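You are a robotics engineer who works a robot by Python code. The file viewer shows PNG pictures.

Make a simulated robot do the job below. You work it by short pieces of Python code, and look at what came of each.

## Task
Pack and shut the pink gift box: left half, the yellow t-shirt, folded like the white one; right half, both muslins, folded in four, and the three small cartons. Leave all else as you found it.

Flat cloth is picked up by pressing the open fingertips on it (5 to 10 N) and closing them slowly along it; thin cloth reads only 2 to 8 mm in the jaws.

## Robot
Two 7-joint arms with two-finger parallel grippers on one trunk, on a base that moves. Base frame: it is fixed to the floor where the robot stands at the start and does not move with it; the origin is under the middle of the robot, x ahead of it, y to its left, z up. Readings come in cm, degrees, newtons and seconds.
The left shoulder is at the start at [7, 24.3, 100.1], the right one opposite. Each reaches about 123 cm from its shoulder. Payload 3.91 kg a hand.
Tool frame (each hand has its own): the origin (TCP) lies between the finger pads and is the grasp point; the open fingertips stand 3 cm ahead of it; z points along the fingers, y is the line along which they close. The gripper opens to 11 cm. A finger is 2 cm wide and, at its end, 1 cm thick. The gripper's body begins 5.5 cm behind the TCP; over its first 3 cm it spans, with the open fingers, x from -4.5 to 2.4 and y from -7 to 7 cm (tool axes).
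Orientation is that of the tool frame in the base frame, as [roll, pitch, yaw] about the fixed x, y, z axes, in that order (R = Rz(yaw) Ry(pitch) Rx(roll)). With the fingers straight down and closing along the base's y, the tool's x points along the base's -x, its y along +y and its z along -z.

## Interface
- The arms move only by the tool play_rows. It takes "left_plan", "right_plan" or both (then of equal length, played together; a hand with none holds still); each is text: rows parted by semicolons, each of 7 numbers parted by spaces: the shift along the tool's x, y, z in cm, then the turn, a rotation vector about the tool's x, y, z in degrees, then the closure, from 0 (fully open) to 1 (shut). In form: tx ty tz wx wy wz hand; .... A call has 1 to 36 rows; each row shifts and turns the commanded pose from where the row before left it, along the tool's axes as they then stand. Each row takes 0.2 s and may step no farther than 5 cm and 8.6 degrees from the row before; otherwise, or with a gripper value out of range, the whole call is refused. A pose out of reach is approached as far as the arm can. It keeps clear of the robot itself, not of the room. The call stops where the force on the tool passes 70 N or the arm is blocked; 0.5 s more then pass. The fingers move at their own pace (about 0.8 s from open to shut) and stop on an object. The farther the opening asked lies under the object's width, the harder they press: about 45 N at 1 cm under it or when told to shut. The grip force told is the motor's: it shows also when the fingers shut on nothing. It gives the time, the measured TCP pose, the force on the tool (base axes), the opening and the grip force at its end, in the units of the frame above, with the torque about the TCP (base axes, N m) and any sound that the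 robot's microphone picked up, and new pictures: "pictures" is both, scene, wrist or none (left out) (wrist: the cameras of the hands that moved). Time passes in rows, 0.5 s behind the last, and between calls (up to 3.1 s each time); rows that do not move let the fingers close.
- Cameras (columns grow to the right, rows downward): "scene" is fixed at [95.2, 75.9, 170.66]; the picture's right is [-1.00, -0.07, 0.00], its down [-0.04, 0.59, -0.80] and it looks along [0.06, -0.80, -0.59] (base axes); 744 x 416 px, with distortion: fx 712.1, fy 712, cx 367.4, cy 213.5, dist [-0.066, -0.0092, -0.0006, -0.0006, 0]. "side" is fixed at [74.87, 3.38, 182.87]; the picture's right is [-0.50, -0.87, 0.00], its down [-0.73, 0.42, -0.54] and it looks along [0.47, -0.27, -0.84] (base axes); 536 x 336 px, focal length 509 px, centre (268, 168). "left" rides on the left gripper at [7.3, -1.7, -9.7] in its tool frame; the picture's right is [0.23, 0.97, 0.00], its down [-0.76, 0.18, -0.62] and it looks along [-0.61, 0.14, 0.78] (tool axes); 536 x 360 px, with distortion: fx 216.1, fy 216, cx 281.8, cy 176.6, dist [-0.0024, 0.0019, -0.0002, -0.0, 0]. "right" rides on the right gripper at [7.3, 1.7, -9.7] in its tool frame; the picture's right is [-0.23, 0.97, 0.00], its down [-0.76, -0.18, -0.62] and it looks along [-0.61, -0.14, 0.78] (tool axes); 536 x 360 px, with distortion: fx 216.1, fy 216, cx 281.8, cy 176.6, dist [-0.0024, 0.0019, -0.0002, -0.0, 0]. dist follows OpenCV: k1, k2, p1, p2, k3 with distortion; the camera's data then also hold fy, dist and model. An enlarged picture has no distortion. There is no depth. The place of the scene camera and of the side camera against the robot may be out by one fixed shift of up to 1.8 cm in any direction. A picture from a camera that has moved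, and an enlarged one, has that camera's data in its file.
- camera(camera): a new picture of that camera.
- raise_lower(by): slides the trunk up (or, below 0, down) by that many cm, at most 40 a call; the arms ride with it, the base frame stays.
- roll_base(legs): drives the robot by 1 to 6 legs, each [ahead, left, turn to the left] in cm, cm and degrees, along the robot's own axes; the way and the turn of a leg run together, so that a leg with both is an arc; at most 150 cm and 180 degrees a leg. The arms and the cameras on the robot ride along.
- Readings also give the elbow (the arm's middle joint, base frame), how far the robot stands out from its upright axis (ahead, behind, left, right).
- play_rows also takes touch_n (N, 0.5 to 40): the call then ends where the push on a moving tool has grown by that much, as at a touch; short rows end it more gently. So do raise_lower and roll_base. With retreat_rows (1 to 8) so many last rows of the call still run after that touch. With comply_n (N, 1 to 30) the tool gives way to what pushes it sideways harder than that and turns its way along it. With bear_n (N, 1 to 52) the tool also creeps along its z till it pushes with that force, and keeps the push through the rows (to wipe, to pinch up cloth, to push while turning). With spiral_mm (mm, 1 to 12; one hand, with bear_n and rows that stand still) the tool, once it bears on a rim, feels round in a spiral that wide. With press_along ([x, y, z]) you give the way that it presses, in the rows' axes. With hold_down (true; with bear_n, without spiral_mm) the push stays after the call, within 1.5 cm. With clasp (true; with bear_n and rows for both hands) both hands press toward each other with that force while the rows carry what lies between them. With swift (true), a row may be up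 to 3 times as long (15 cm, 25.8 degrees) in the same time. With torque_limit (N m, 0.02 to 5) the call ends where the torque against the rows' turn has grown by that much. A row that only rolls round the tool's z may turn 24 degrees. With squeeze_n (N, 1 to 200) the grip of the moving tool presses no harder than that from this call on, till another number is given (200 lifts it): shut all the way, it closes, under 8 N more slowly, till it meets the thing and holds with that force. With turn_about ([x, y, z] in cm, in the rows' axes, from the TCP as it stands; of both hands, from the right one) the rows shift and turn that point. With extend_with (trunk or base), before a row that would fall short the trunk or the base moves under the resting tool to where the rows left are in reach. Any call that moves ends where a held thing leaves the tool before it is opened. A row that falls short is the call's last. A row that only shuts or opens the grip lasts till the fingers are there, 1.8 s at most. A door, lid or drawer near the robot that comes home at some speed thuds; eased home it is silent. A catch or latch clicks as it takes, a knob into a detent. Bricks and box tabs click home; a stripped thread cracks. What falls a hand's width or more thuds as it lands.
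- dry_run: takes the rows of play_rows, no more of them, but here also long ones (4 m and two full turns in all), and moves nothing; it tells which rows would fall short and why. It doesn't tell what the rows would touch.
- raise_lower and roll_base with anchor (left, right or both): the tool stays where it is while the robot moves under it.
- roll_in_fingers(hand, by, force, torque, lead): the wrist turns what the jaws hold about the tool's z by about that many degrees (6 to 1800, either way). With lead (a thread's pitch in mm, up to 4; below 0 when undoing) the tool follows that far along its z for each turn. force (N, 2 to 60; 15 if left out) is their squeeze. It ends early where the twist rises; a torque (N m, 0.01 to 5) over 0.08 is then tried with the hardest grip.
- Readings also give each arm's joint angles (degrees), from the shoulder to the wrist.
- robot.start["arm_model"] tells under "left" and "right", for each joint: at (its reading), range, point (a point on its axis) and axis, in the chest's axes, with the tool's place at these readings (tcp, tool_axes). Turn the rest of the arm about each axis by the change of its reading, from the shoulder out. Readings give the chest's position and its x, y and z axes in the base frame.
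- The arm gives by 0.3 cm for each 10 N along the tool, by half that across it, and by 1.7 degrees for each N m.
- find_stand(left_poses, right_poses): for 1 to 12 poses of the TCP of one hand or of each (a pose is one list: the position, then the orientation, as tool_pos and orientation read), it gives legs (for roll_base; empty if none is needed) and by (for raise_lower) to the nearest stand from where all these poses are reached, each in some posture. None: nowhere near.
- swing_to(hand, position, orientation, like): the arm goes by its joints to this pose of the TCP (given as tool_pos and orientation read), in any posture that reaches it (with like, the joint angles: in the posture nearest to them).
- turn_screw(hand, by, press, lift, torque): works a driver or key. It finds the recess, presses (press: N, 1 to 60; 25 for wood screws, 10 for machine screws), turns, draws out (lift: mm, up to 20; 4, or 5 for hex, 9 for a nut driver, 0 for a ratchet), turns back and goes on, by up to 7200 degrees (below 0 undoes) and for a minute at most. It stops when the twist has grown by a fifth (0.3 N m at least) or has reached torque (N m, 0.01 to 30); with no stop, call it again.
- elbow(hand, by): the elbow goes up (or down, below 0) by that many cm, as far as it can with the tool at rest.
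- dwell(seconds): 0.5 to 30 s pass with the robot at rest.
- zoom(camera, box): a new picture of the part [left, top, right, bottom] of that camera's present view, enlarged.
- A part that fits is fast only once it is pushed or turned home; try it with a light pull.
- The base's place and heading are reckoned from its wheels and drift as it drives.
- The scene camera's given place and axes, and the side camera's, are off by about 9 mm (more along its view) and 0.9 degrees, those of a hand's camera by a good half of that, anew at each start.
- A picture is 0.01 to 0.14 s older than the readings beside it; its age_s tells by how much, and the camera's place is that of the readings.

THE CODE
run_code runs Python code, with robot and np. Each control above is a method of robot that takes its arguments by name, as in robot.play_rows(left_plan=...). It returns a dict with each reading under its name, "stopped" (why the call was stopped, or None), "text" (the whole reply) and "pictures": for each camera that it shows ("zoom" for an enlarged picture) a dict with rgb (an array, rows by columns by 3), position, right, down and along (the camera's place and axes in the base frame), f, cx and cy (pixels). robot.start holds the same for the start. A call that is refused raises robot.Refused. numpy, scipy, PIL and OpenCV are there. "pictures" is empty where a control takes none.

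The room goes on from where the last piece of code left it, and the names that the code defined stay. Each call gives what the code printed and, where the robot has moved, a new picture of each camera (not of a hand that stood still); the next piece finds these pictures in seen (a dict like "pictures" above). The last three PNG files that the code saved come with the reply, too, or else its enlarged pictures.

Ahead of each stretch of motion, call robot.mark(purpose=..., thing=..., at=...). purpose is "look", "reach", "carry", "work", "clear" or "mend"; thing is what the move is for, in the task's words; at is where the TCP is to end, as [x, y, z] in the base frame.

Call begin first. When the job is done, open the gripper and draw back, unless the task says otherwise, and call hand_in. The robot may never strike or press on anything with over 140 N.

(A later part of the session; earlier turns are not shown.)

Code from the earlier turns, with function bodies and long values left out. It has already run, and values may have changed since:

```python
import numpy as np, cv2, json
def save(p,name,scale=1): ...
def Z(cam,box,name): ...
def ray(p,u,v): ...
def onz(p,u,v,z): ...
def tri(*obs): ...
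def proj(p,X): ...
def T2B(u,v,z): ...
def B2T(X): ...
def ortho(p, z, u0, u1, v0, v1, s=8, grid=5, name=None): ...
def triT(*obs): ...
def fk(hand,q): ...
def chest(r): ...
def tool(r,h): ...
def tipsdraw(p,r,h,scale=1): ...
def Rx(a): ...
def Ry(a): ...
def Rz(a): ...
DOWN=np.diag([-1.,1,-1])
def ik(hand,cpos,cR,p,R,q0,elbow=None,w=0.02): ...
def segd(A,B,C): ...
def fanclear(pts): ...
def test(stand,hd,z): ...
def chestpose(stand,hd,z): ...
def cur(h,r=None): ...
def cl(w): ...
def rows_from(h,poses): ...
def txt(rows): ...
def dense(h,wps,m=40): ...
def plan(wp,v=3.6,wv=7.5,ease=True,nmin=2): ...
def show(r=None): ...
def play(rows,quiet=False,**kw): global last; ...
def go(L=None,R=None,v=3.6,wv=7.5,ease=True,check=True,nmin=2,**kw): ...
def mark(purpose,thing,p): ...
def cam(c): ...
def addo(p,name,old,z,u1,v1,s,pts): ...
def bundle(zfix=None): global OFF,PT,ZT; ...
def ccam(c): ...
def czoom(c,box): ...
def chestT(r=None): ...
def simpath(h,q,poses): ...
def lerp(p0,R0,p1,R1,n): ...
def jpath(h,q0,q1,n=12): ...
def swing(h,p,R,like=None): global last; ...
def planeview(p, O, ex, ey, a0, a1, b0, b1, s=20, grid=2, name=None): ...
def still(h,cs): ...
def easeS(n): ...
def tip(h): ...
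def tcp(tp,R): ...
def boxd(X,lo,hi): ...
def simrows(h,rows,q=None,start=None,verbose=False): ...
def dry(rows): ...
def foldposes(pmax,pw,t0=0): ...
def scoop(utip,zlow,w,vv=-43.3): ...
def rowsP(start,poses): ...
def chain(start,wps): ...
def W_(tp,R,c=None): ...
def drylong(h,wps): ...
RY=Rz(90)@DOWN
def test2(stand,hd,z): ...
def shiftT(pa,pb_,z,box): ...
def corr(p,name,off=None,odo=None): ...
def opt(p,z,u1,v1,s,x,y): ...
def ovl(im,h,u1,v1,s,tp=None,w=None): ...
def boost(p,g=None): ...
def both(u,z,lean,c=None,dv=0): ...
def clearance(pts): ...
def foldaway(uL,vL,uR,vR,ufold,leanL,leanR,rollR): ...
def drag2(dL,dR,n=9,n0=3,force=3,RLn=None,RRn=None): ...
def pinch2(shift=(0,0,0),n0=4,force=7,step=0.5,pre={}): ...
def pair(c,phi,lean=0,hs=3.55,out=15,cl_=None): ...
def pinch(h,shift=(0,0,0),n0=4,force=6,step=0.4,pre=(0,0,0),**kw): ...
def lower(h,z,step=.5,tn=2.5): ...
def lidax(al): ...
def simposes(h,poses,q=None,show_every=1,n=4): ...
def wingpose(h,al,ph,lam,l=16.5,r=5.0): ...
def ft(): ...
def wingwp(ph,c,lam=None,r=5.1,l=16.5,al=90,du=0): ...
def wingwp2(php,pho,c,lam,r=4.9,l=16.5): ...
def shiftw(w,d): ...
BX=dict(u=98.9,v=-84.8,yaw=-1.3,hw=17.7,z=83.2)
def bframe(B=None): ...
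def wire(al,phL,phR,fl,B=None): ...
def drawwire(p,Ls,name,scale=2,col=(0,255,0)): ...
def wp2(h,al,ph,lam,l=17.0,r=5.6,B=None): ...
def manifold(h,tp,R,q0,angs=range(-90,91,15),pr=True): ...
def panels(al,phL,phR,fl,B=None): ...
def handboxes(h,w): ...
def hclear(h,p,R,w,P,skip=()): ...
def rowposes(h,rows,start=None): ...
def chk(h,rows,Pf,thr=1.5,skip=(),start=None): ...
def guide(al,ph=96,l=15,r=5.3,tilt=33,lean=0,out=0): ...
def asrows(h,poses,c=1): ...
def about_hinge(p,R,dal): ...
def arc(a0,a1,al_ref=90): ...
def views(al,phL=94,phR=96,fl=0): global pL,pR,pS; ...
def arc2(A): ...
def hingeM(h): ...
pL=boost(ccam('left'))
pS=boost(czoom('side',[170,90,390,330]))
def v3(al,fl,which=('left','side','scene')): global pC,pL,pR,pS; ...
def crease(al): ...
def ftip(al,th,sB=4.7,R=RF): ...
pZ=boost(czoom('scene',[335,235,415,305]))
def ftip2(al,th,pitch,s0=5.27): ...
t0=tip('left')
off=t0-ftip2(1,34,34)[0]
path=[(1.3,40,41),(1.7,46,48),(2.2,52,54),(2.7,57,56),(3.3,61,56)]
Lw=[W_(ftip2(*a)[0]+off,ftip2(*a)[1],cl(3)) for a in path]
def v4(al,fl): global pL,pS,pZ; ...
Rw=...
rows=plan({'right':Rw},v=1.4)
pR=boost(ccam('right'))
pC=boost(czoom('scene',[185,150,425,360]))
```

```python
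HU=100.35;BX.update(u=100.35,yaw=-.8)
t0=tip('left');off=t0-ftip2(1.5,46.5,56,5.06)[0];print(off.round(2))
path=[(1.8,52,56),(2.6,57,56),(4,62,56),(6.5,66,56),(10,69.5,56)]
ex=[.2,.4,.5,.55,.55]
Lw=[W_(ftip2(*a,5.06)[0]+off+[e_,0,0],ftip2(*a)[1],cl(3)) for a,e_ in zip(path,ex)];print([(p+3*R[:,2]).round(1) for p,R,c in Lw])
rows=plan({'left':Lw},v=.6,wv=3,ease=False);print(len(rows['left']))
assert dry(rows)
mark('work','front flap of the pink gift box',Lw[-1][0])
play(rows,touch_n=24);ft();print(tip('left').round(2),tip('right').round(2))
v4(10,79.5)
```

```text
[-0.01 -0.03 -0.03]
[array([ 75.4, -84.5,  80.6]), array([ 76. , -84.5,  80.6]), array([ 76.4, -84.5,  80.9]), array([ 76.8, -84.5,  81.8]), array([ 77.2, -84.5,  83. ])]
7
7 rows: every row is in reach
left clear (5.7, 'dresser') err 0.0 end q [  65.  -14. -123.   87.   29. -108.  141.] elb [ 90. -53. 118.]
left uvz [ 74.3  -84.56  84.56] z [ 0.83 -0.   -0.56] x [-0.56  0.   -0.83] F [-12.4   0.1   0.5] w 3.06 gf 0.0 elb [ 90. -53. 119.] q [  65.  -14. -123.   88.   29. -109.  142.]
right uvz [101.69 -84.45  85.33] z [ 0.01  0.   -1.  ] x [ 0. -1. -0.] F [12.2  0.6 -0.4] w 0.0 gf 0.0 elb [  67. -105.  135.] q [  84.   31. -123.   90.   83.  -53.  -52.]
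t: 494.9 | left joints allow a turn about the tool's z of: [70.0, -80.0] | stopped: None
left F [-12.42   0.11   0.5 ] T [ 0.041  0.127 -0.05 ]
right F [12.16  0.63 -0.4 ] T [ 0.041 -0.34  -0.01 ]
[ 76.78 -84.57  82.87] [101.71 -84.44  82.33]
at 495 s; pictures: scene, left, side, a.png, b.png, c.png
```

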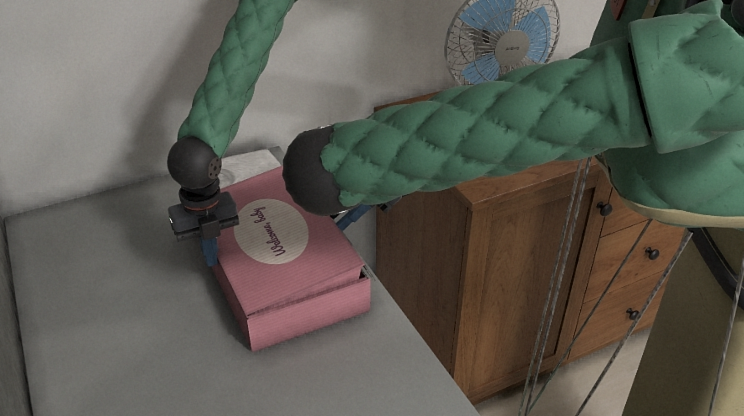

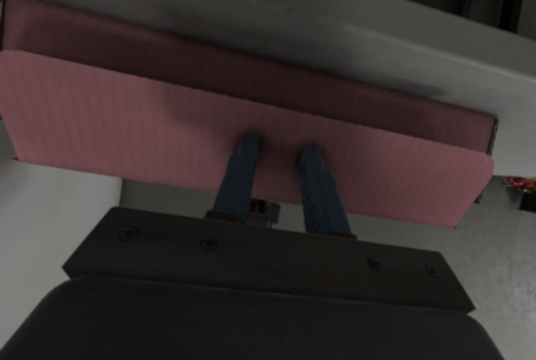

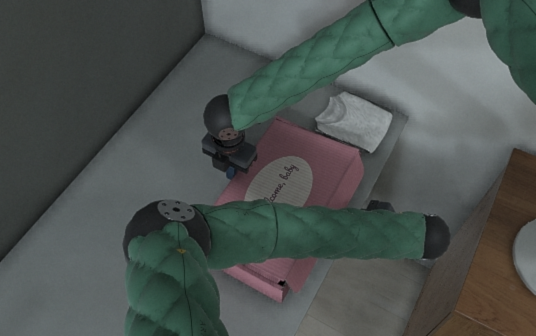

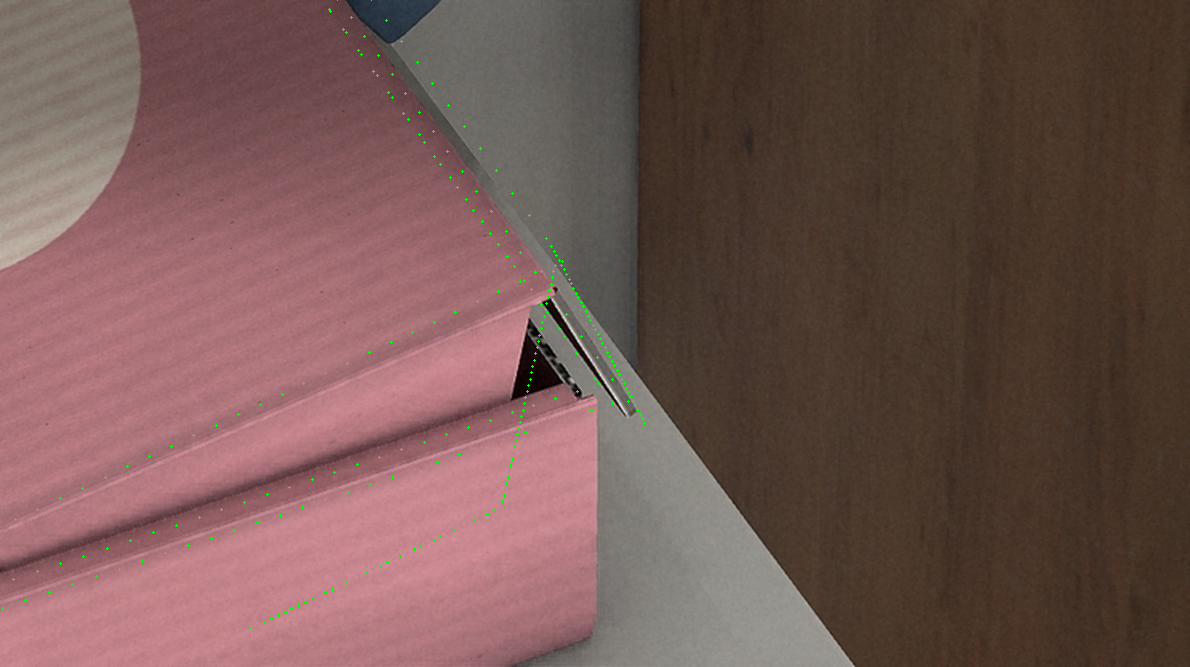

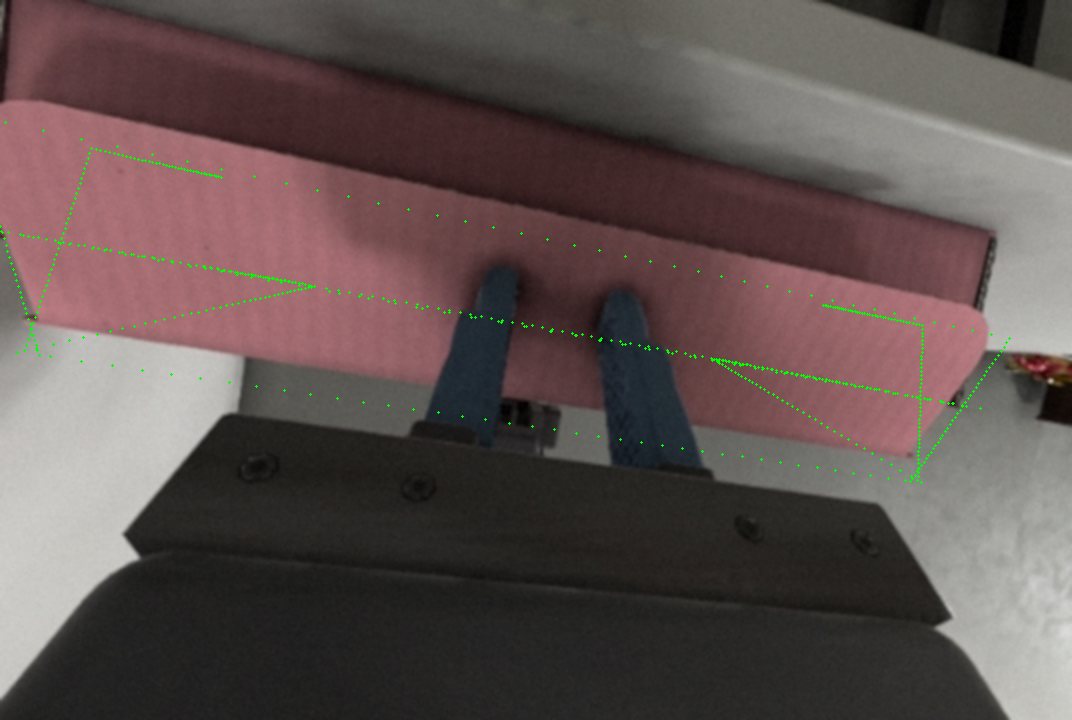

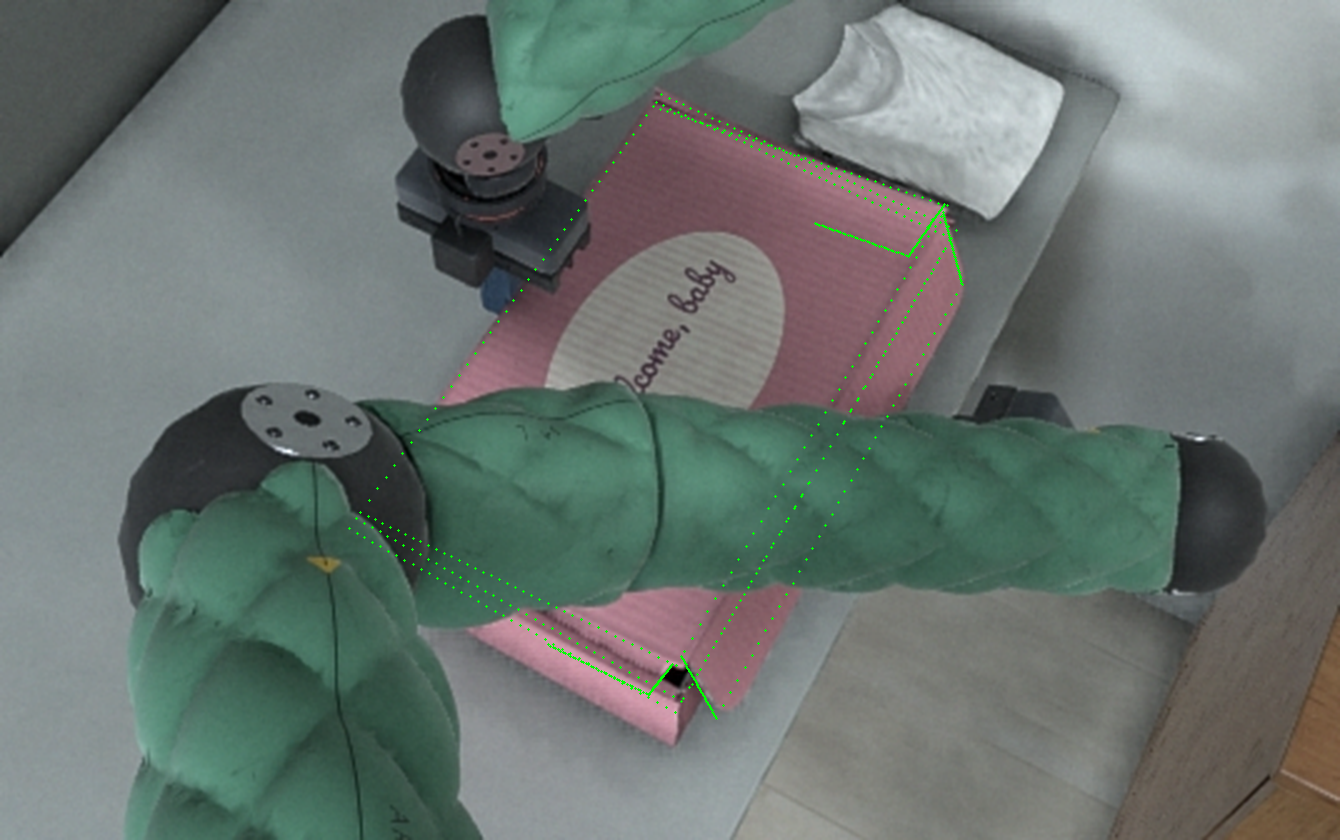

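```python
HU=100.5;BX.update(u=100.5)
t0=tip('left');S0=4.25;off=t0-ftip2(7.3,69,56,S0)[0];print(off.round(2))
path=[(11,70,56),(15,70.5,56),(19,71,56),(21.8,73,56),(22.7,78,56),(22.5,82,56)]
Lw=[W_(ftip2(*a,S0)[0]+off,ftip2(*a)[1],cl(3)) for a in path];print([(p+3*R[:,2]).round(1) for p,R,c in Lw])
rows=plan({'left':Lw},v=.7,wv=3,ease=False);print(len(rows['left']))
assert dry(rows)
mark('work','front flap of the pink gift box',Lw[-1][0])
play(rows,touch_n=20);ft();print(tip('left').round(2),tip('right').round(2))
v4(22.5,104.5)
```

```text
[-0.18 -0.07  0.09]
[array([ 77.1, -84.6,  84.3]), array([ 77.4, -84.6,  85.7]), array([ 77.9, -84.6,  87.2]), array([ 78.4, -84.6,  88.2]), array([ 78.8, -84.6,  88.4]), array([ 79. , -84.6,  88.3])]
9
9 rows: every row is in reach
left clear (9.1, 'dresser') err 0.0 end q [  69.  -12. -120.   91.   31. -111.  140.] elb [ 93. -52. 122.]
left uvz [ 76.08 -84.6   90.25] z [ 0.83 -0.   -0.56] x [-0.56  0.   -0.83] F [-22.2  -0.5   6.1] w 3.03 gf 0.1 elb [ 92. -52. 122.] q [  69.  -12. -120.   93.   31. -112.  140.]
right uvz [101.89 -84.47  85.34] z [ 0.01  0.   -1.  ] x [ 0. -1. -0.] F [20.  -0.1 -1.9] w 0.0 gf 0.1 elb [  67. -105.  135.] q [  84.   31. -123.   90.   82.  -53.  -52.]
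t: 497.9 | left joints allow a turn about the tool's z of: [90.0, -40.0] | stopped: None
left F [-22.24  -0.52   6.1 ] T [ 0.031  0.051 -0.05 ]
right F [20.   -0.12 -1.9 ] T [-0.004 -0.511  0.   ]
[ 78.56 -84.6   88.56] [101.93 -84.46  82.34]
at 498 s; pictures: scene, left, side, a.png, b.png, c.png
```

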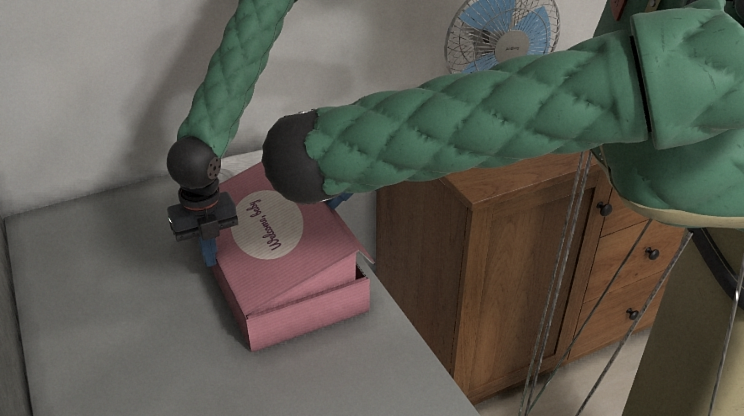

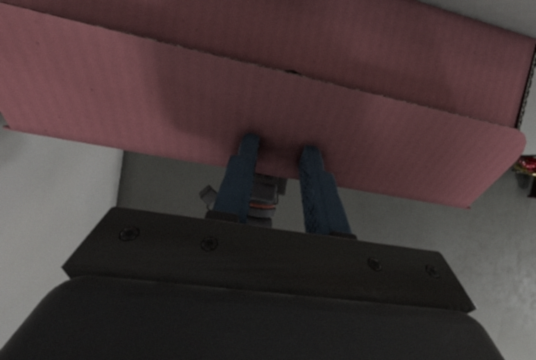

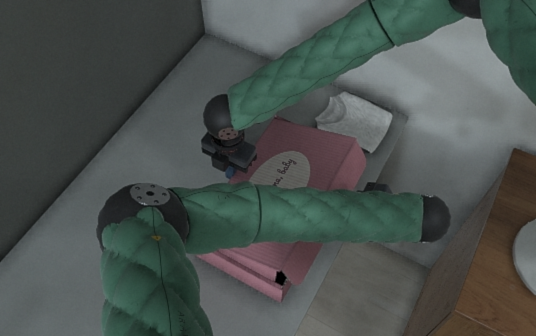

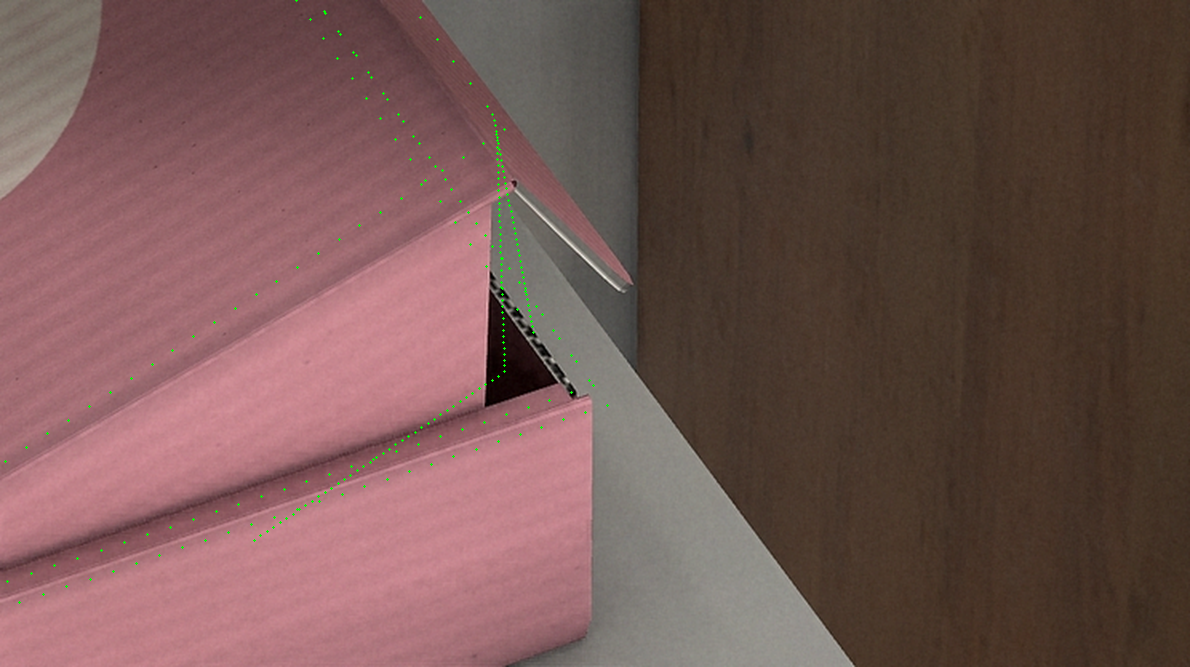

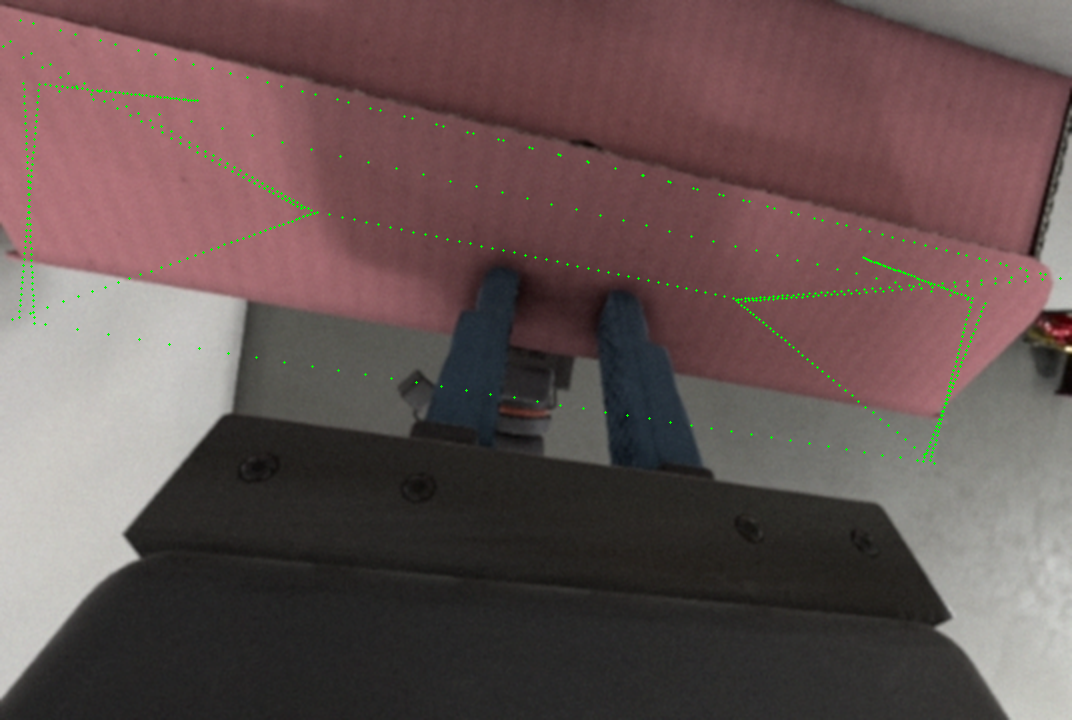

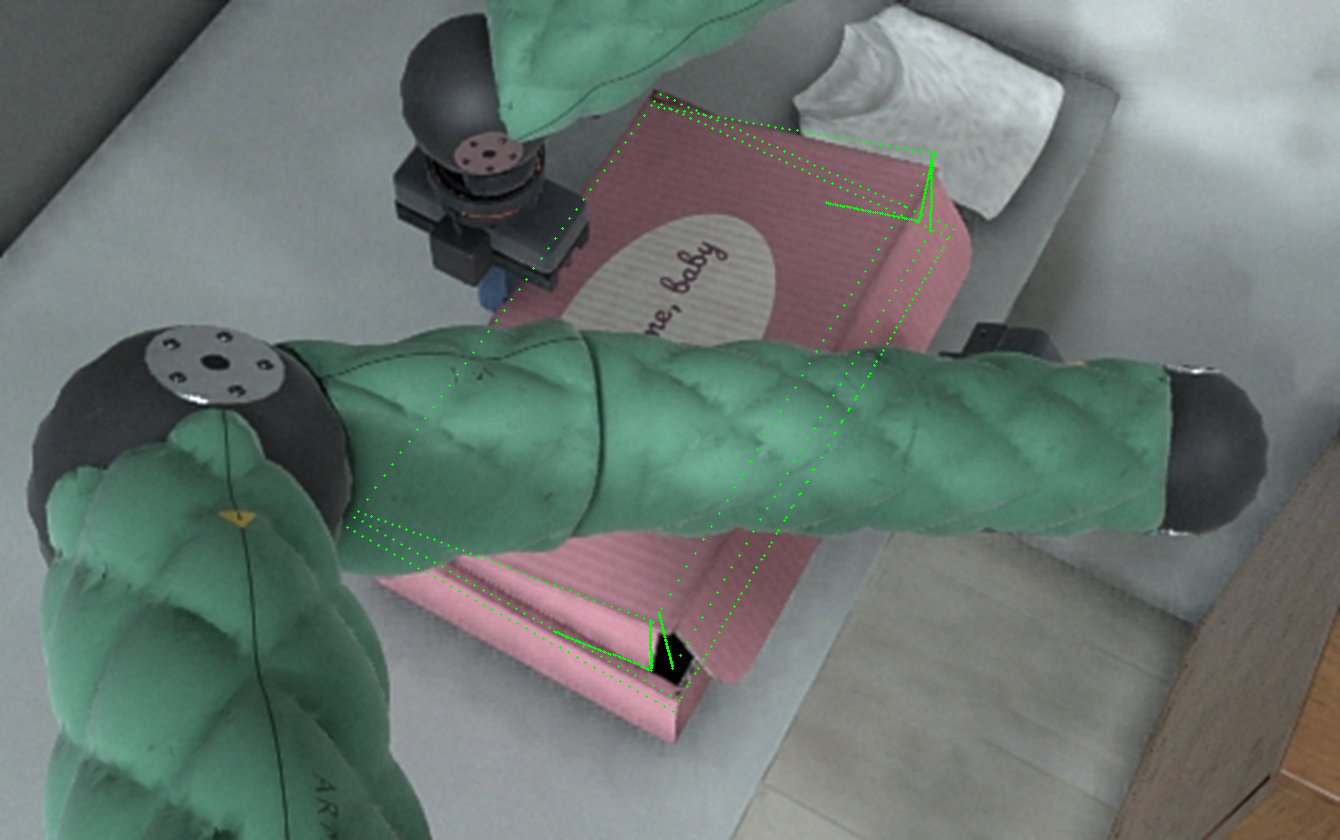

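```python
BX.update(u=100.7,yaw=-.8)
Ls=wire(17,90,90,77)
drawwire(pZ,Ls,'a.png',1.6);drawwire(pL,Ls,'b.png')
save(boost(czoom('left',[200,50,380,200])),'c.png',2)
HU=100.7
p,R=cur('left');B_=tip('left')-R[:,0];A_=tip('left')+R[:,0]
for al in(16,17,18):
    d=B_-crease(al);print(al,crease(al).round(2),'s',np.hypot(d[0],d[2]).round(2),'ang',np.degrees(np.arctan2(-d[2],-d[0])).round())
```

```text
16 [ 79.55 -84.5   89.91] s 0.68 ang 50.0
17 [ 79.66 -84.5   90.28] s 1.04 ang 59.0
18 [ 79.78 -84.5   90.65] s 1.42 ang 62.0
at 498 s; pictures: a.png, b.png, c.png
```

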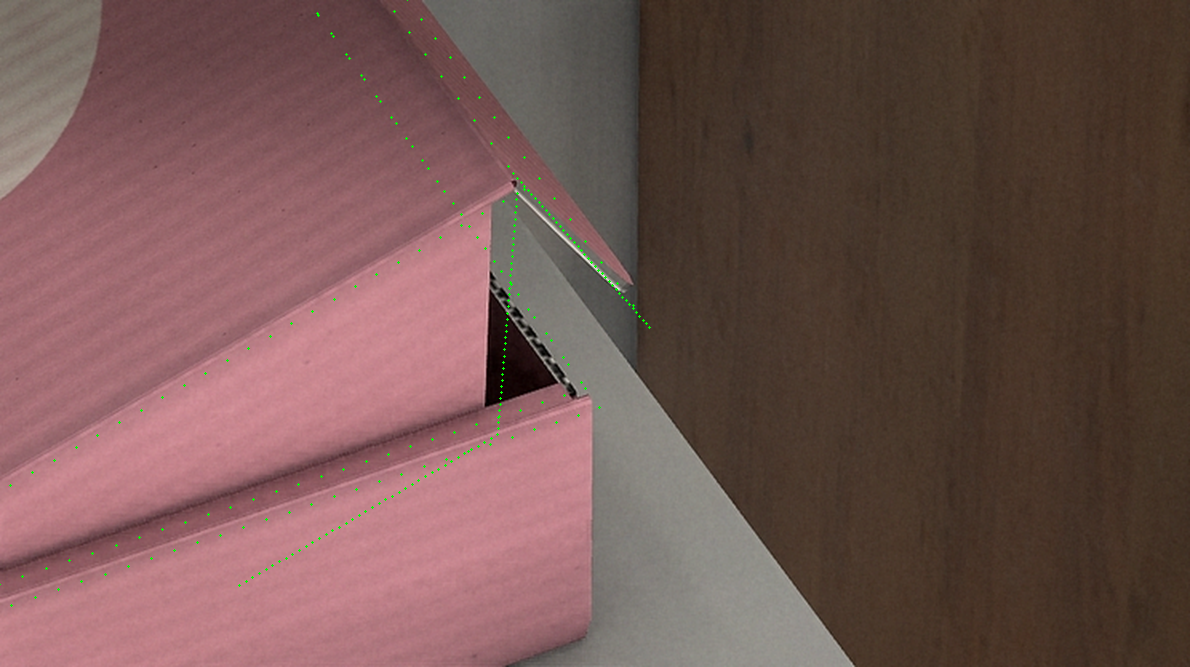

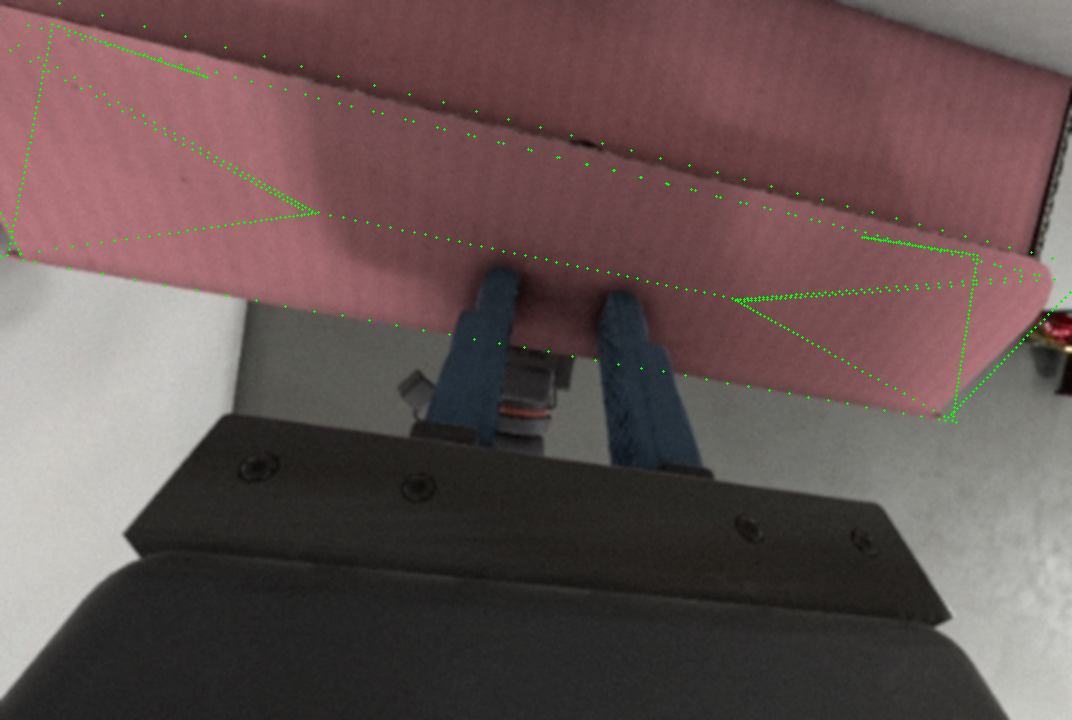

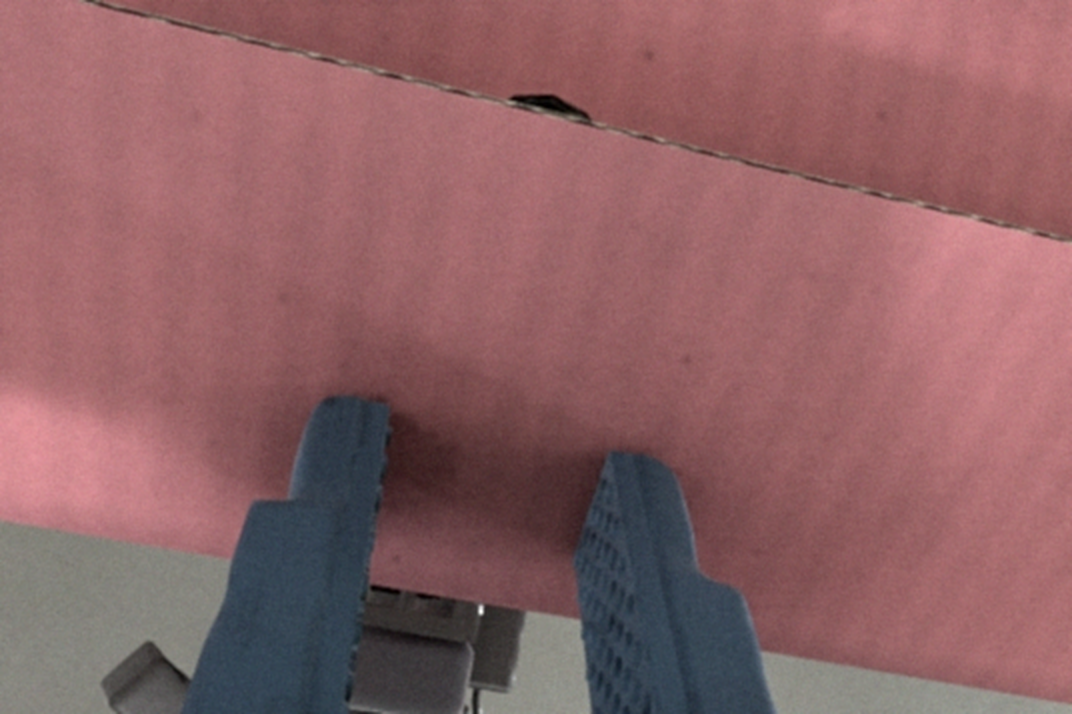

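```python
def fA(al,th,pitch,sA,yaw=0):
    R=Rz(yaw)@Ry(-pitch)@DOWN;t=np.radians(th);f=np.array([-np.cos(t),0,-np.sin(t)])
    return crease(al)+sA*f-R[:,0],R
cp,cR=chestT()
for yaw in(0,-12):
  for pm in(72,78,84):
    path=[(18,64,min(66,pm)),(20,71,min(74,pm)),(21.5,76,min(79,pm)),(21.5,81,pm)]
    ps=[fA(*a,3.0,yaw*min(1,(i+1)/2)) for i,a in enumerate(path)]
    print(yaw,pm,robot.dry_run(left_plan=txt(asrows('left',ps,cl(3))))['text'])
    simposes('left',ps,show_every=5)
```

```text
0 72 every row is in reach
l 0 [ 78.9 -84.5  88.9] q [  72.  -17. -127.   89.   32. -115.  144.] err 0.0 elb [ 90. -56. 124.] wr [ 59. -85.  98.] (10.5, 'dresser')
l 3 [ 80.1 -84.5  89.9] q [  77.  -22. -134.   88.   38. -115.  150.] err 0.0 elb [ 89. -59. 128.] wr [ 59. -85.  97.] (9.8, 'dresser')
0 78 left hand would fall short: row 3, 4 (row 3: the arm would meet the robot's body; short by 0.5 cm and 5.0 degrees; another posture of the arm reaches the last pose; with extend_with the robot looks for a place from which the rows are in reach)
l 0 [ 78.9 -84.5  88.9] q [  72.  -17. -127.   89.   32. -115.  144.] err 0.0 elb [ 90. -56. 124.] wr [ 59. -85.  98.] (10.5, 'dresser')
l 3 [ 80.  -84.5  89.9] q [  77.  -23. -137.   87.   38. -115.  151.] err 1.82 elb [ 88. -60. 129.] wr [ 60. -84.  95.] (9.1, 'dresser')
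0 84 left hand would fall short: row 3, 4 (row 3: the arm would meet the robot's body; short by 0.4 cm and 6.0 degrees; another posture of the arm reaches the last pose; with extend_with the robot looks for a place from which the rows are in reach)
l 0 [ 78.9 -84.5  88.9] q [  72.  -17. -127.   89.   32. -115.  144.] err 0.0 elb [ 90. -56. 124.] wr [ 59. -85.  98.] (10.5, 'dresser')
l 3 [ 79.9 -84.5  89.9] q [  77.  -23. -138.   86.   34. -115.  150.] err 4.08 elb [ 88. -60. 128.] wr [ 60. -84.  94.] (8.9, 'dresser')
-12 72 every row is in reach
l 0 [ 78.9 -84.5  88.9] q [  71.  -15. -126.   92.   25. -113.  140.] err 0.0 elb [ 92. -54. 123.] wr [ 59. -82.  98.] (10.6, 'dresser')
l 3 [ 80.1 -84.6  89.9] q [  74.  -15. -131.   94.   21. -113.  140.] err 0.0 elb [ 92. -55. 125.] wr [ 60. -80.  97.] (10.1, 'dresser')
-12 78 every row is in reach
l 0 [ 78.9 -84.5  88.9] q [  71.  -15. -126.   92.   25. -113.  140.] err 0.0 elb [ 92. -54. 123.] wr [ 59. -82.  98.] (10.6, 'dresser')
l 3 [ 80.  -84.5  89.9] q [  76.  -20. -137.   92.   25. -115.  146.] err 0.0 elb [ 89. -58. 128.] wr [ 59. -80.  94.] (8.1, 'dresser')
-12 84 left hand would fall short: row 4 (row 4: the arm would meet the robot's body; short by 0.2 cm and 3.0 degrees; another posture of the arm reaches the last pose; with extend_with the robot looks for a place from which the rows are in reach)
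l 0 [ 78.9 -84.5  88.9] q [  71.  -15. -126.   92.   25. -113.  140.] err 0.0 elb [ 92. -54. 123.] wr [ 59. -82.  98.] (10.6, 'dresser')
l 3 [ 79.9 -84.5  89.9] q [  77.  -23. -141.   90.   26. -115.  148.] err 1.43 elb [ 88. -60. 129.] wr [ 59. -80.  93.] (7.5, 'dresser')
at 498 s; pictures: scene, side
```

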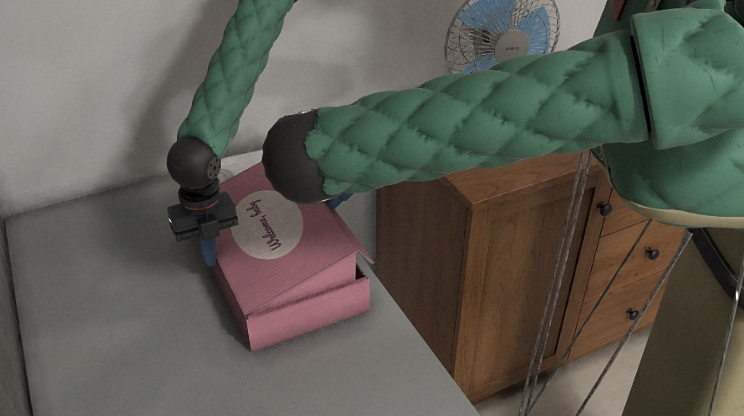

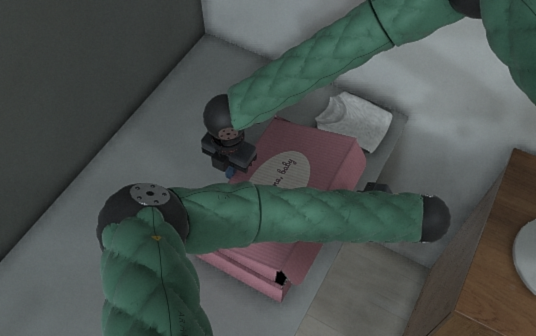

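```python
p,R=cur('left');P0_=tip('left')+2.4*R[:,1]
def fP(al,th,yaw,s0=2.1,off=np.zeros(3),dp=0):
    pitch=np.degrees(np.arctan(np.tan(np.radians(th+dp))*np.cos(np.radians(yaw))))
    R=Rz(yaw)@Ry(-pitch)@DOWN;t=np.radians(th);f=np.array([-np.cos(t),0,-np.sin(t)])
    return crease(al)+s0*f+off-2.4*R[:,1],R
off=P0_-(fP(17,56,0)[0]+2.4*fP(17,56,0)[1][:,1]);print(off.round(2))
path=[(17.2,63,-4),(17.6,70,-9),(19.5,73,-12),(21.5,76,-15),(21.8,79.5,-18),(21.3,82.5,-20)]
desc=[(19,84,-21),(16.5,84,-21),(14,83,-21)]
ps=[fP(*a,off=off) for a in path+desc];print([x[0].round(1) for x in ps])
print(robot.dry_run(left_plan=txt(asrows('left',ps,cl(3))))['text'])
simposes('left',ps,show_every=2)
for a,(t,R) in zip(path+desc,ps): print(a,sorted(hclear('left',tcp(t,R),R,3,panels(a[0],90,90,a[0]+a[1])).items(),key=lambda x:x[1])[:4])
```

```text
[0.08 2.3  0.03]
[array([ 78.6, -84.6,  88.5]), array([ 78.7, -84.6,  88.6]), array([ 78.9, -84.5,  89.2]), array([ 79.2, -84.5,  89.9]), array([ 79.2, -84.5,  90. ]), array([ 79.2, -84.5,  89.8]), array([ 78.9, -84.4,  89. ]), array([ 78.6, -84.4,  88. ]), array([ 78.3, -84.4,  87.1])]
every row is in reach
l 0 [ 78.6 -84.6  88.5] q [  70.  -14. -124.   92.   27. -113.  140.] err 0.0 elb [ 92. -54. 122.] wr [ 59. -83.  99.] (11.3, 'dresser')
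l 2 [ 78.9 -84.5  89.2] q [  73.  -16. -131.   93.   21. -114.  140.] err 0.0 elb [ 91. -55. 124.] wr [ 58. -80.  96.] (8.8, 'dresser')
l 4 [ 79.2 -84.5  90. ] q [  75.  -18. -136.   95.   16. -114.  141.] err 0.0 elb [ 91. -56. 126.] wr [ 59. -78.  94.] (7.9, 'dresser')
l 6 [ 78.9 -84.4  89. ] q [  75.  -21. -141.   93.   15. -115.  144.] err 0.0 elb [ 89. -58. 126.] wr [ 58. -77.  91.] (6.3, 'dresser')
l 8 [ 78.3 -84.4  87.1] q [  73.  -21. -142.   92.   15. -114.  144.] err 0.0 elb [ 88. -58. 125.] wr [ 58. -77.  90.] (5.2, 'dresser')
(17.2, 63, -4) [('f+/flap', 0.0), ('f-/flap', 0.2), ('f+/lid', 1.0), ('f-/lid', 1.2)]
(17.6, 70, -9) [('f+/flap', 0.0), ('f-/flap', 0.5), ('f+/lid', 1.1), ('f-/lid', 1.3)]
(19.5, 73, -12) [('f+/flap', 0.0), ('f-/flap', 0.7), ('f+/lid', 1.1), ('f-/lid', 1.5)]
(21.5, 76, -15) [('f+/flap', 0.0), ('f-/flap', 0.9), ('f+/lid', 1.1), ('f-/lid', 1.6)]
(21.8, 79.5, -18) [('f+/flap', 0.0), ('f+/lid', 1.0), ('f-/flap', 1.1), ('f-/lid', 1.7)]
(21.3, 82.5, -20) [('f+/flap', 0.0), ('f+/lid', 1.0), ('f-/flap', 1.2), ('f-/lid', 1.8)]
(19, 84, -21) [('f+/flap', 0.0), ('f+/lid', 1.0), ('f-/flap', 1.3), ('f-/lid', 1.8)]
(16.5, 84, -21) [('f+/flap', 0.0), ('f+/lid', 1.1), ('f-/flap', 1.3), ('f-/lid', 1.8)]
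(14, 83, -21) [('f+/flap', 0.0), ('f+/lid', 1.1), ('f-/flap', 1.3), ('f-/lid', 1.8)]
at 498 s; pictures: scene, side
```

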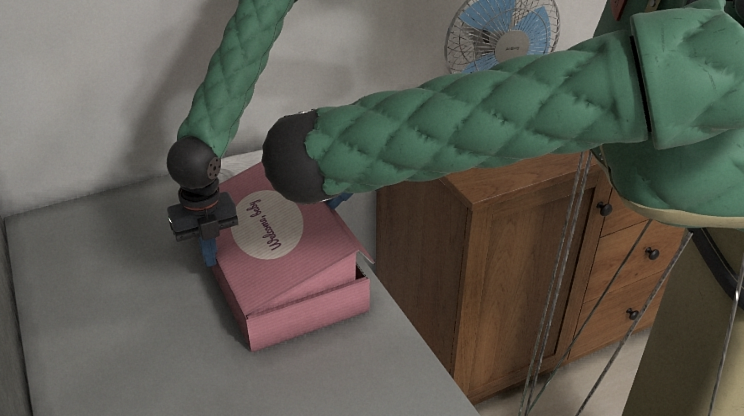

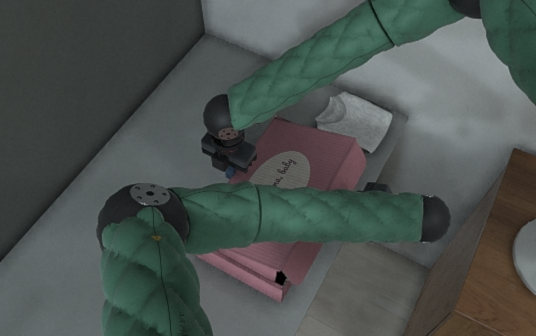

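```python
Lw=[W_(t,R,cl(3)) for t,R in ps[:6]]
rows=plan({'left':Lw},v=.9,wv=5.5,ease=False);print(len(rows['left']))
assert dry(rows)
mark('work','front flap of the pink gift box',Lw[-1][0])
play(rows,touch_n=18);ft();print(tip('left').round(2),tip('right').round(2))
v4(21.3,103.8)
```

```text
7
7 rows: every row is in reach
left clear (7.2, 'dresser') err 0.0 end q [  75.  -19. -139.   94.   14. -115.  142.] elb [ 90. -57. 126.]
left uvz [ 76.13 -83.32  90.11] z [ 0.94 -0.3  -0.17] x [-0.16  0.05 -0.99] F [-0.3 -0.2  1.5] w 3.03 gf 0.1 elb [ 91. -53. 122.] q [  70.  -14. -132.   95.    7. -118.  136.]
right uvz [102.18 -84.51  85.36] z [ 0.02  0.   -1.  ] x [ 0. -1. -0.] F [0.6 0.1 0.4] w 0.0 gf 0.0 elb [  67. -105.  135.] q [  84.   31. -123.   90.   82.  -53.  -52.]
t: 500.2 | left joints allow a turn about the tool's z of: [30.0, -30.0] | stopped in row 7 (left hand): the force on the tool changed by as much as was asked; the commanded pose now lies on the row's line, as far along as the tool got | stopped: stopped in row 7 (left hand): the force on the tool changed by as much as was asked; the commanded pose now lies on the row's line, as far along as the tool got
left F [-0.33 -0.15  1.5 ] T [ 0.063 -0.05   0.02 ]
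right F [0.63 0.09 0.4 ] T [-0.045 -0.055  0.   ]
[ 78.94 -84.24  89.6 ] [102.25 -84.5   82.36]
at 500 s; pictures: scene, left, side, a.png, b.png, c.png
```

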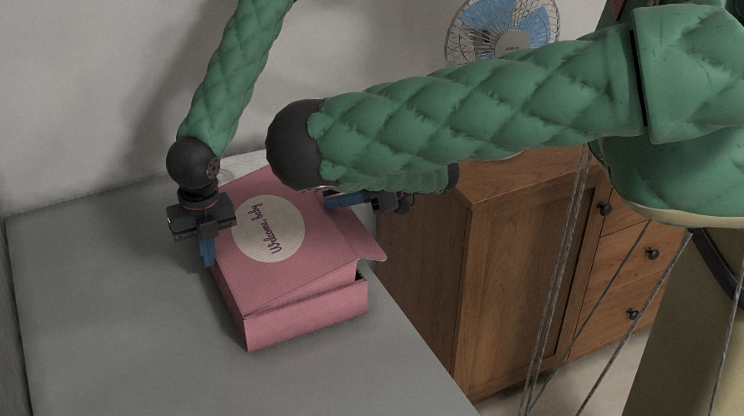

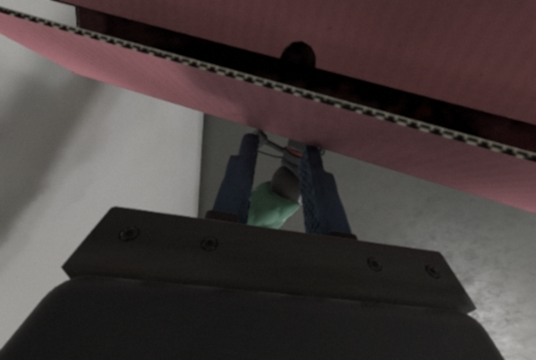

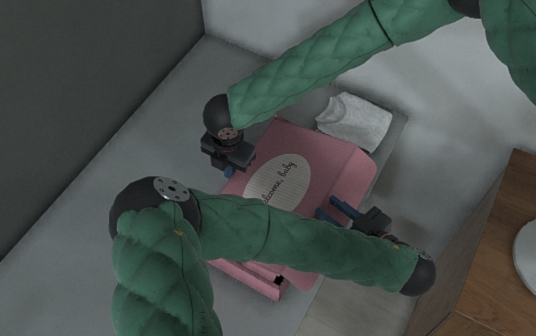

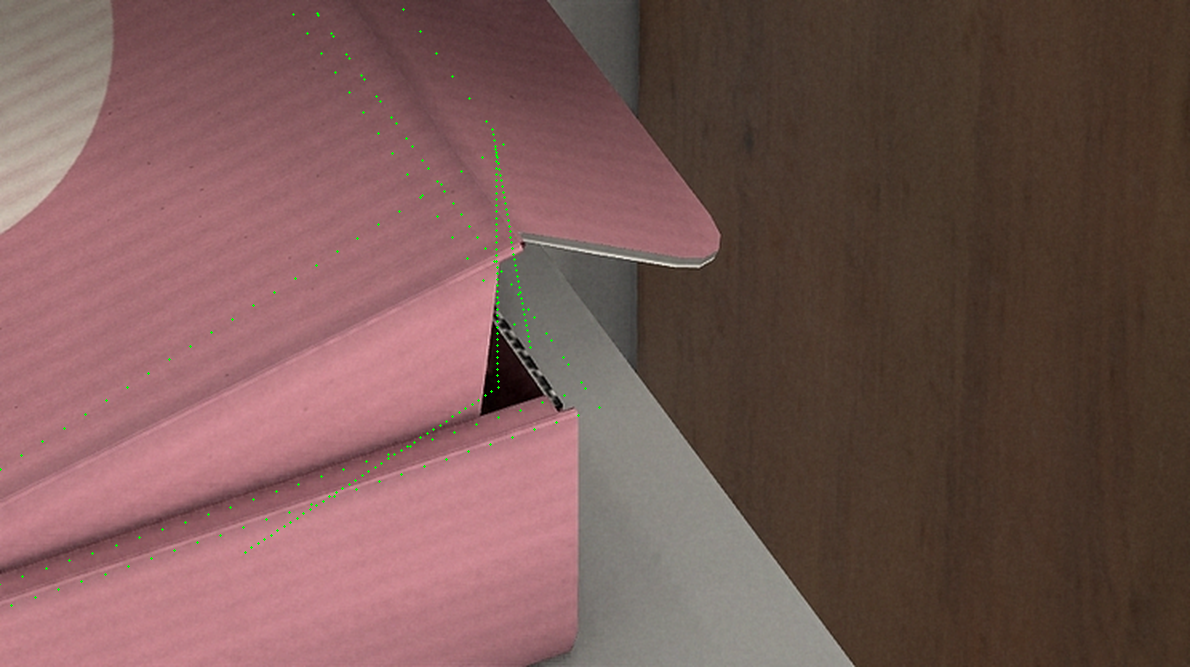

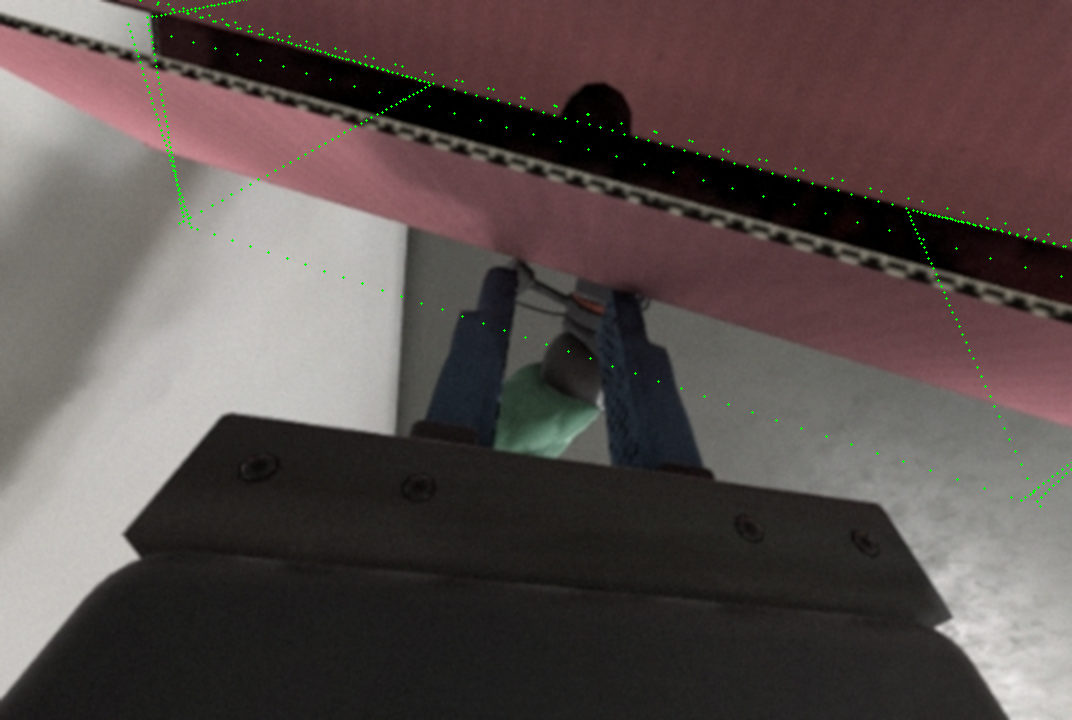

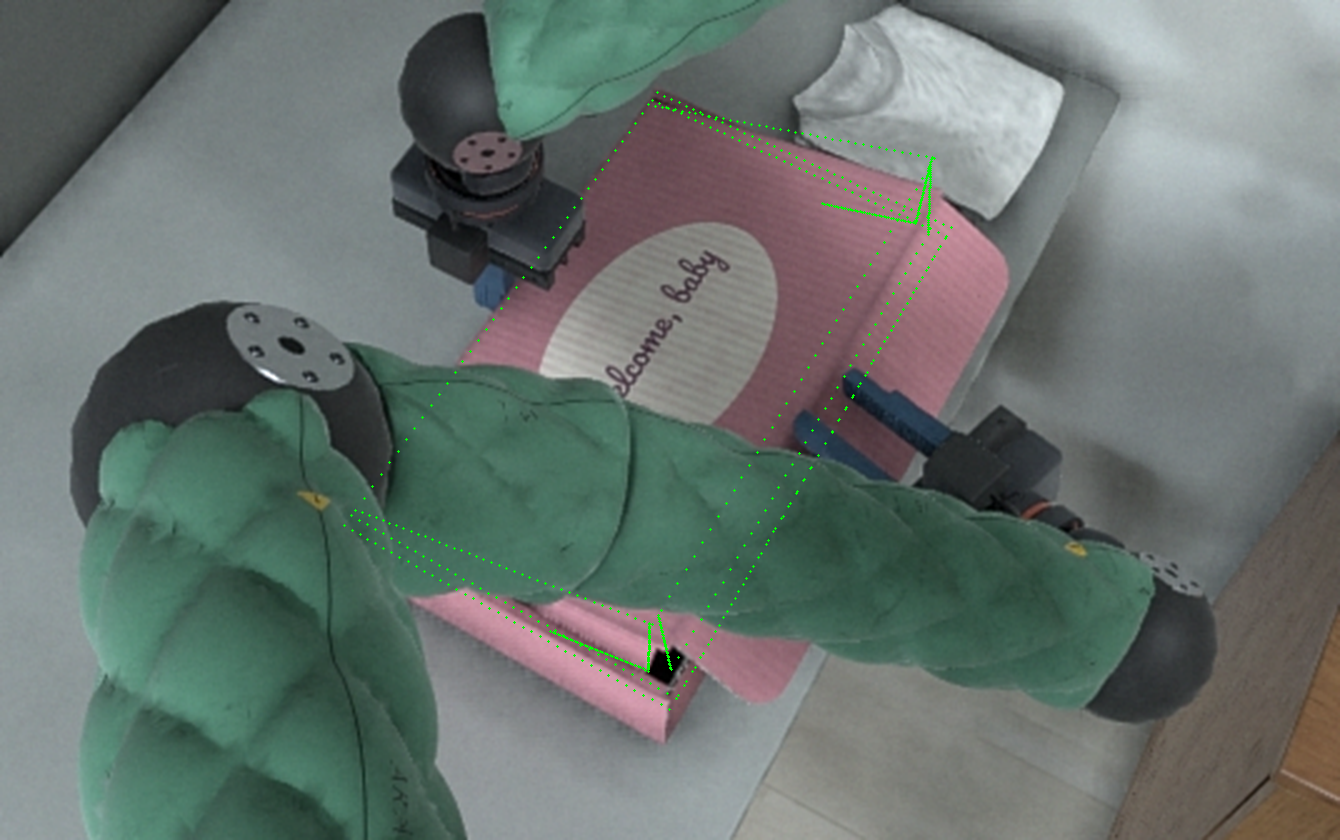

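```python
BX.update(u=101.0,v=-84.35,yaw=-1.6,z=83.85)
Ls=wire(12.3,90,90,43)
pC=boost(czoom('scene',[185,150,425,360]))
drawwire(pC,Ls,'a.png',1.8);drawwire(pL,Ls,'b.png');drawwire(pS,Ls,'c.png',2.5)
```

```text
at 500 s; pictures: a.png, b.png, c.png
```

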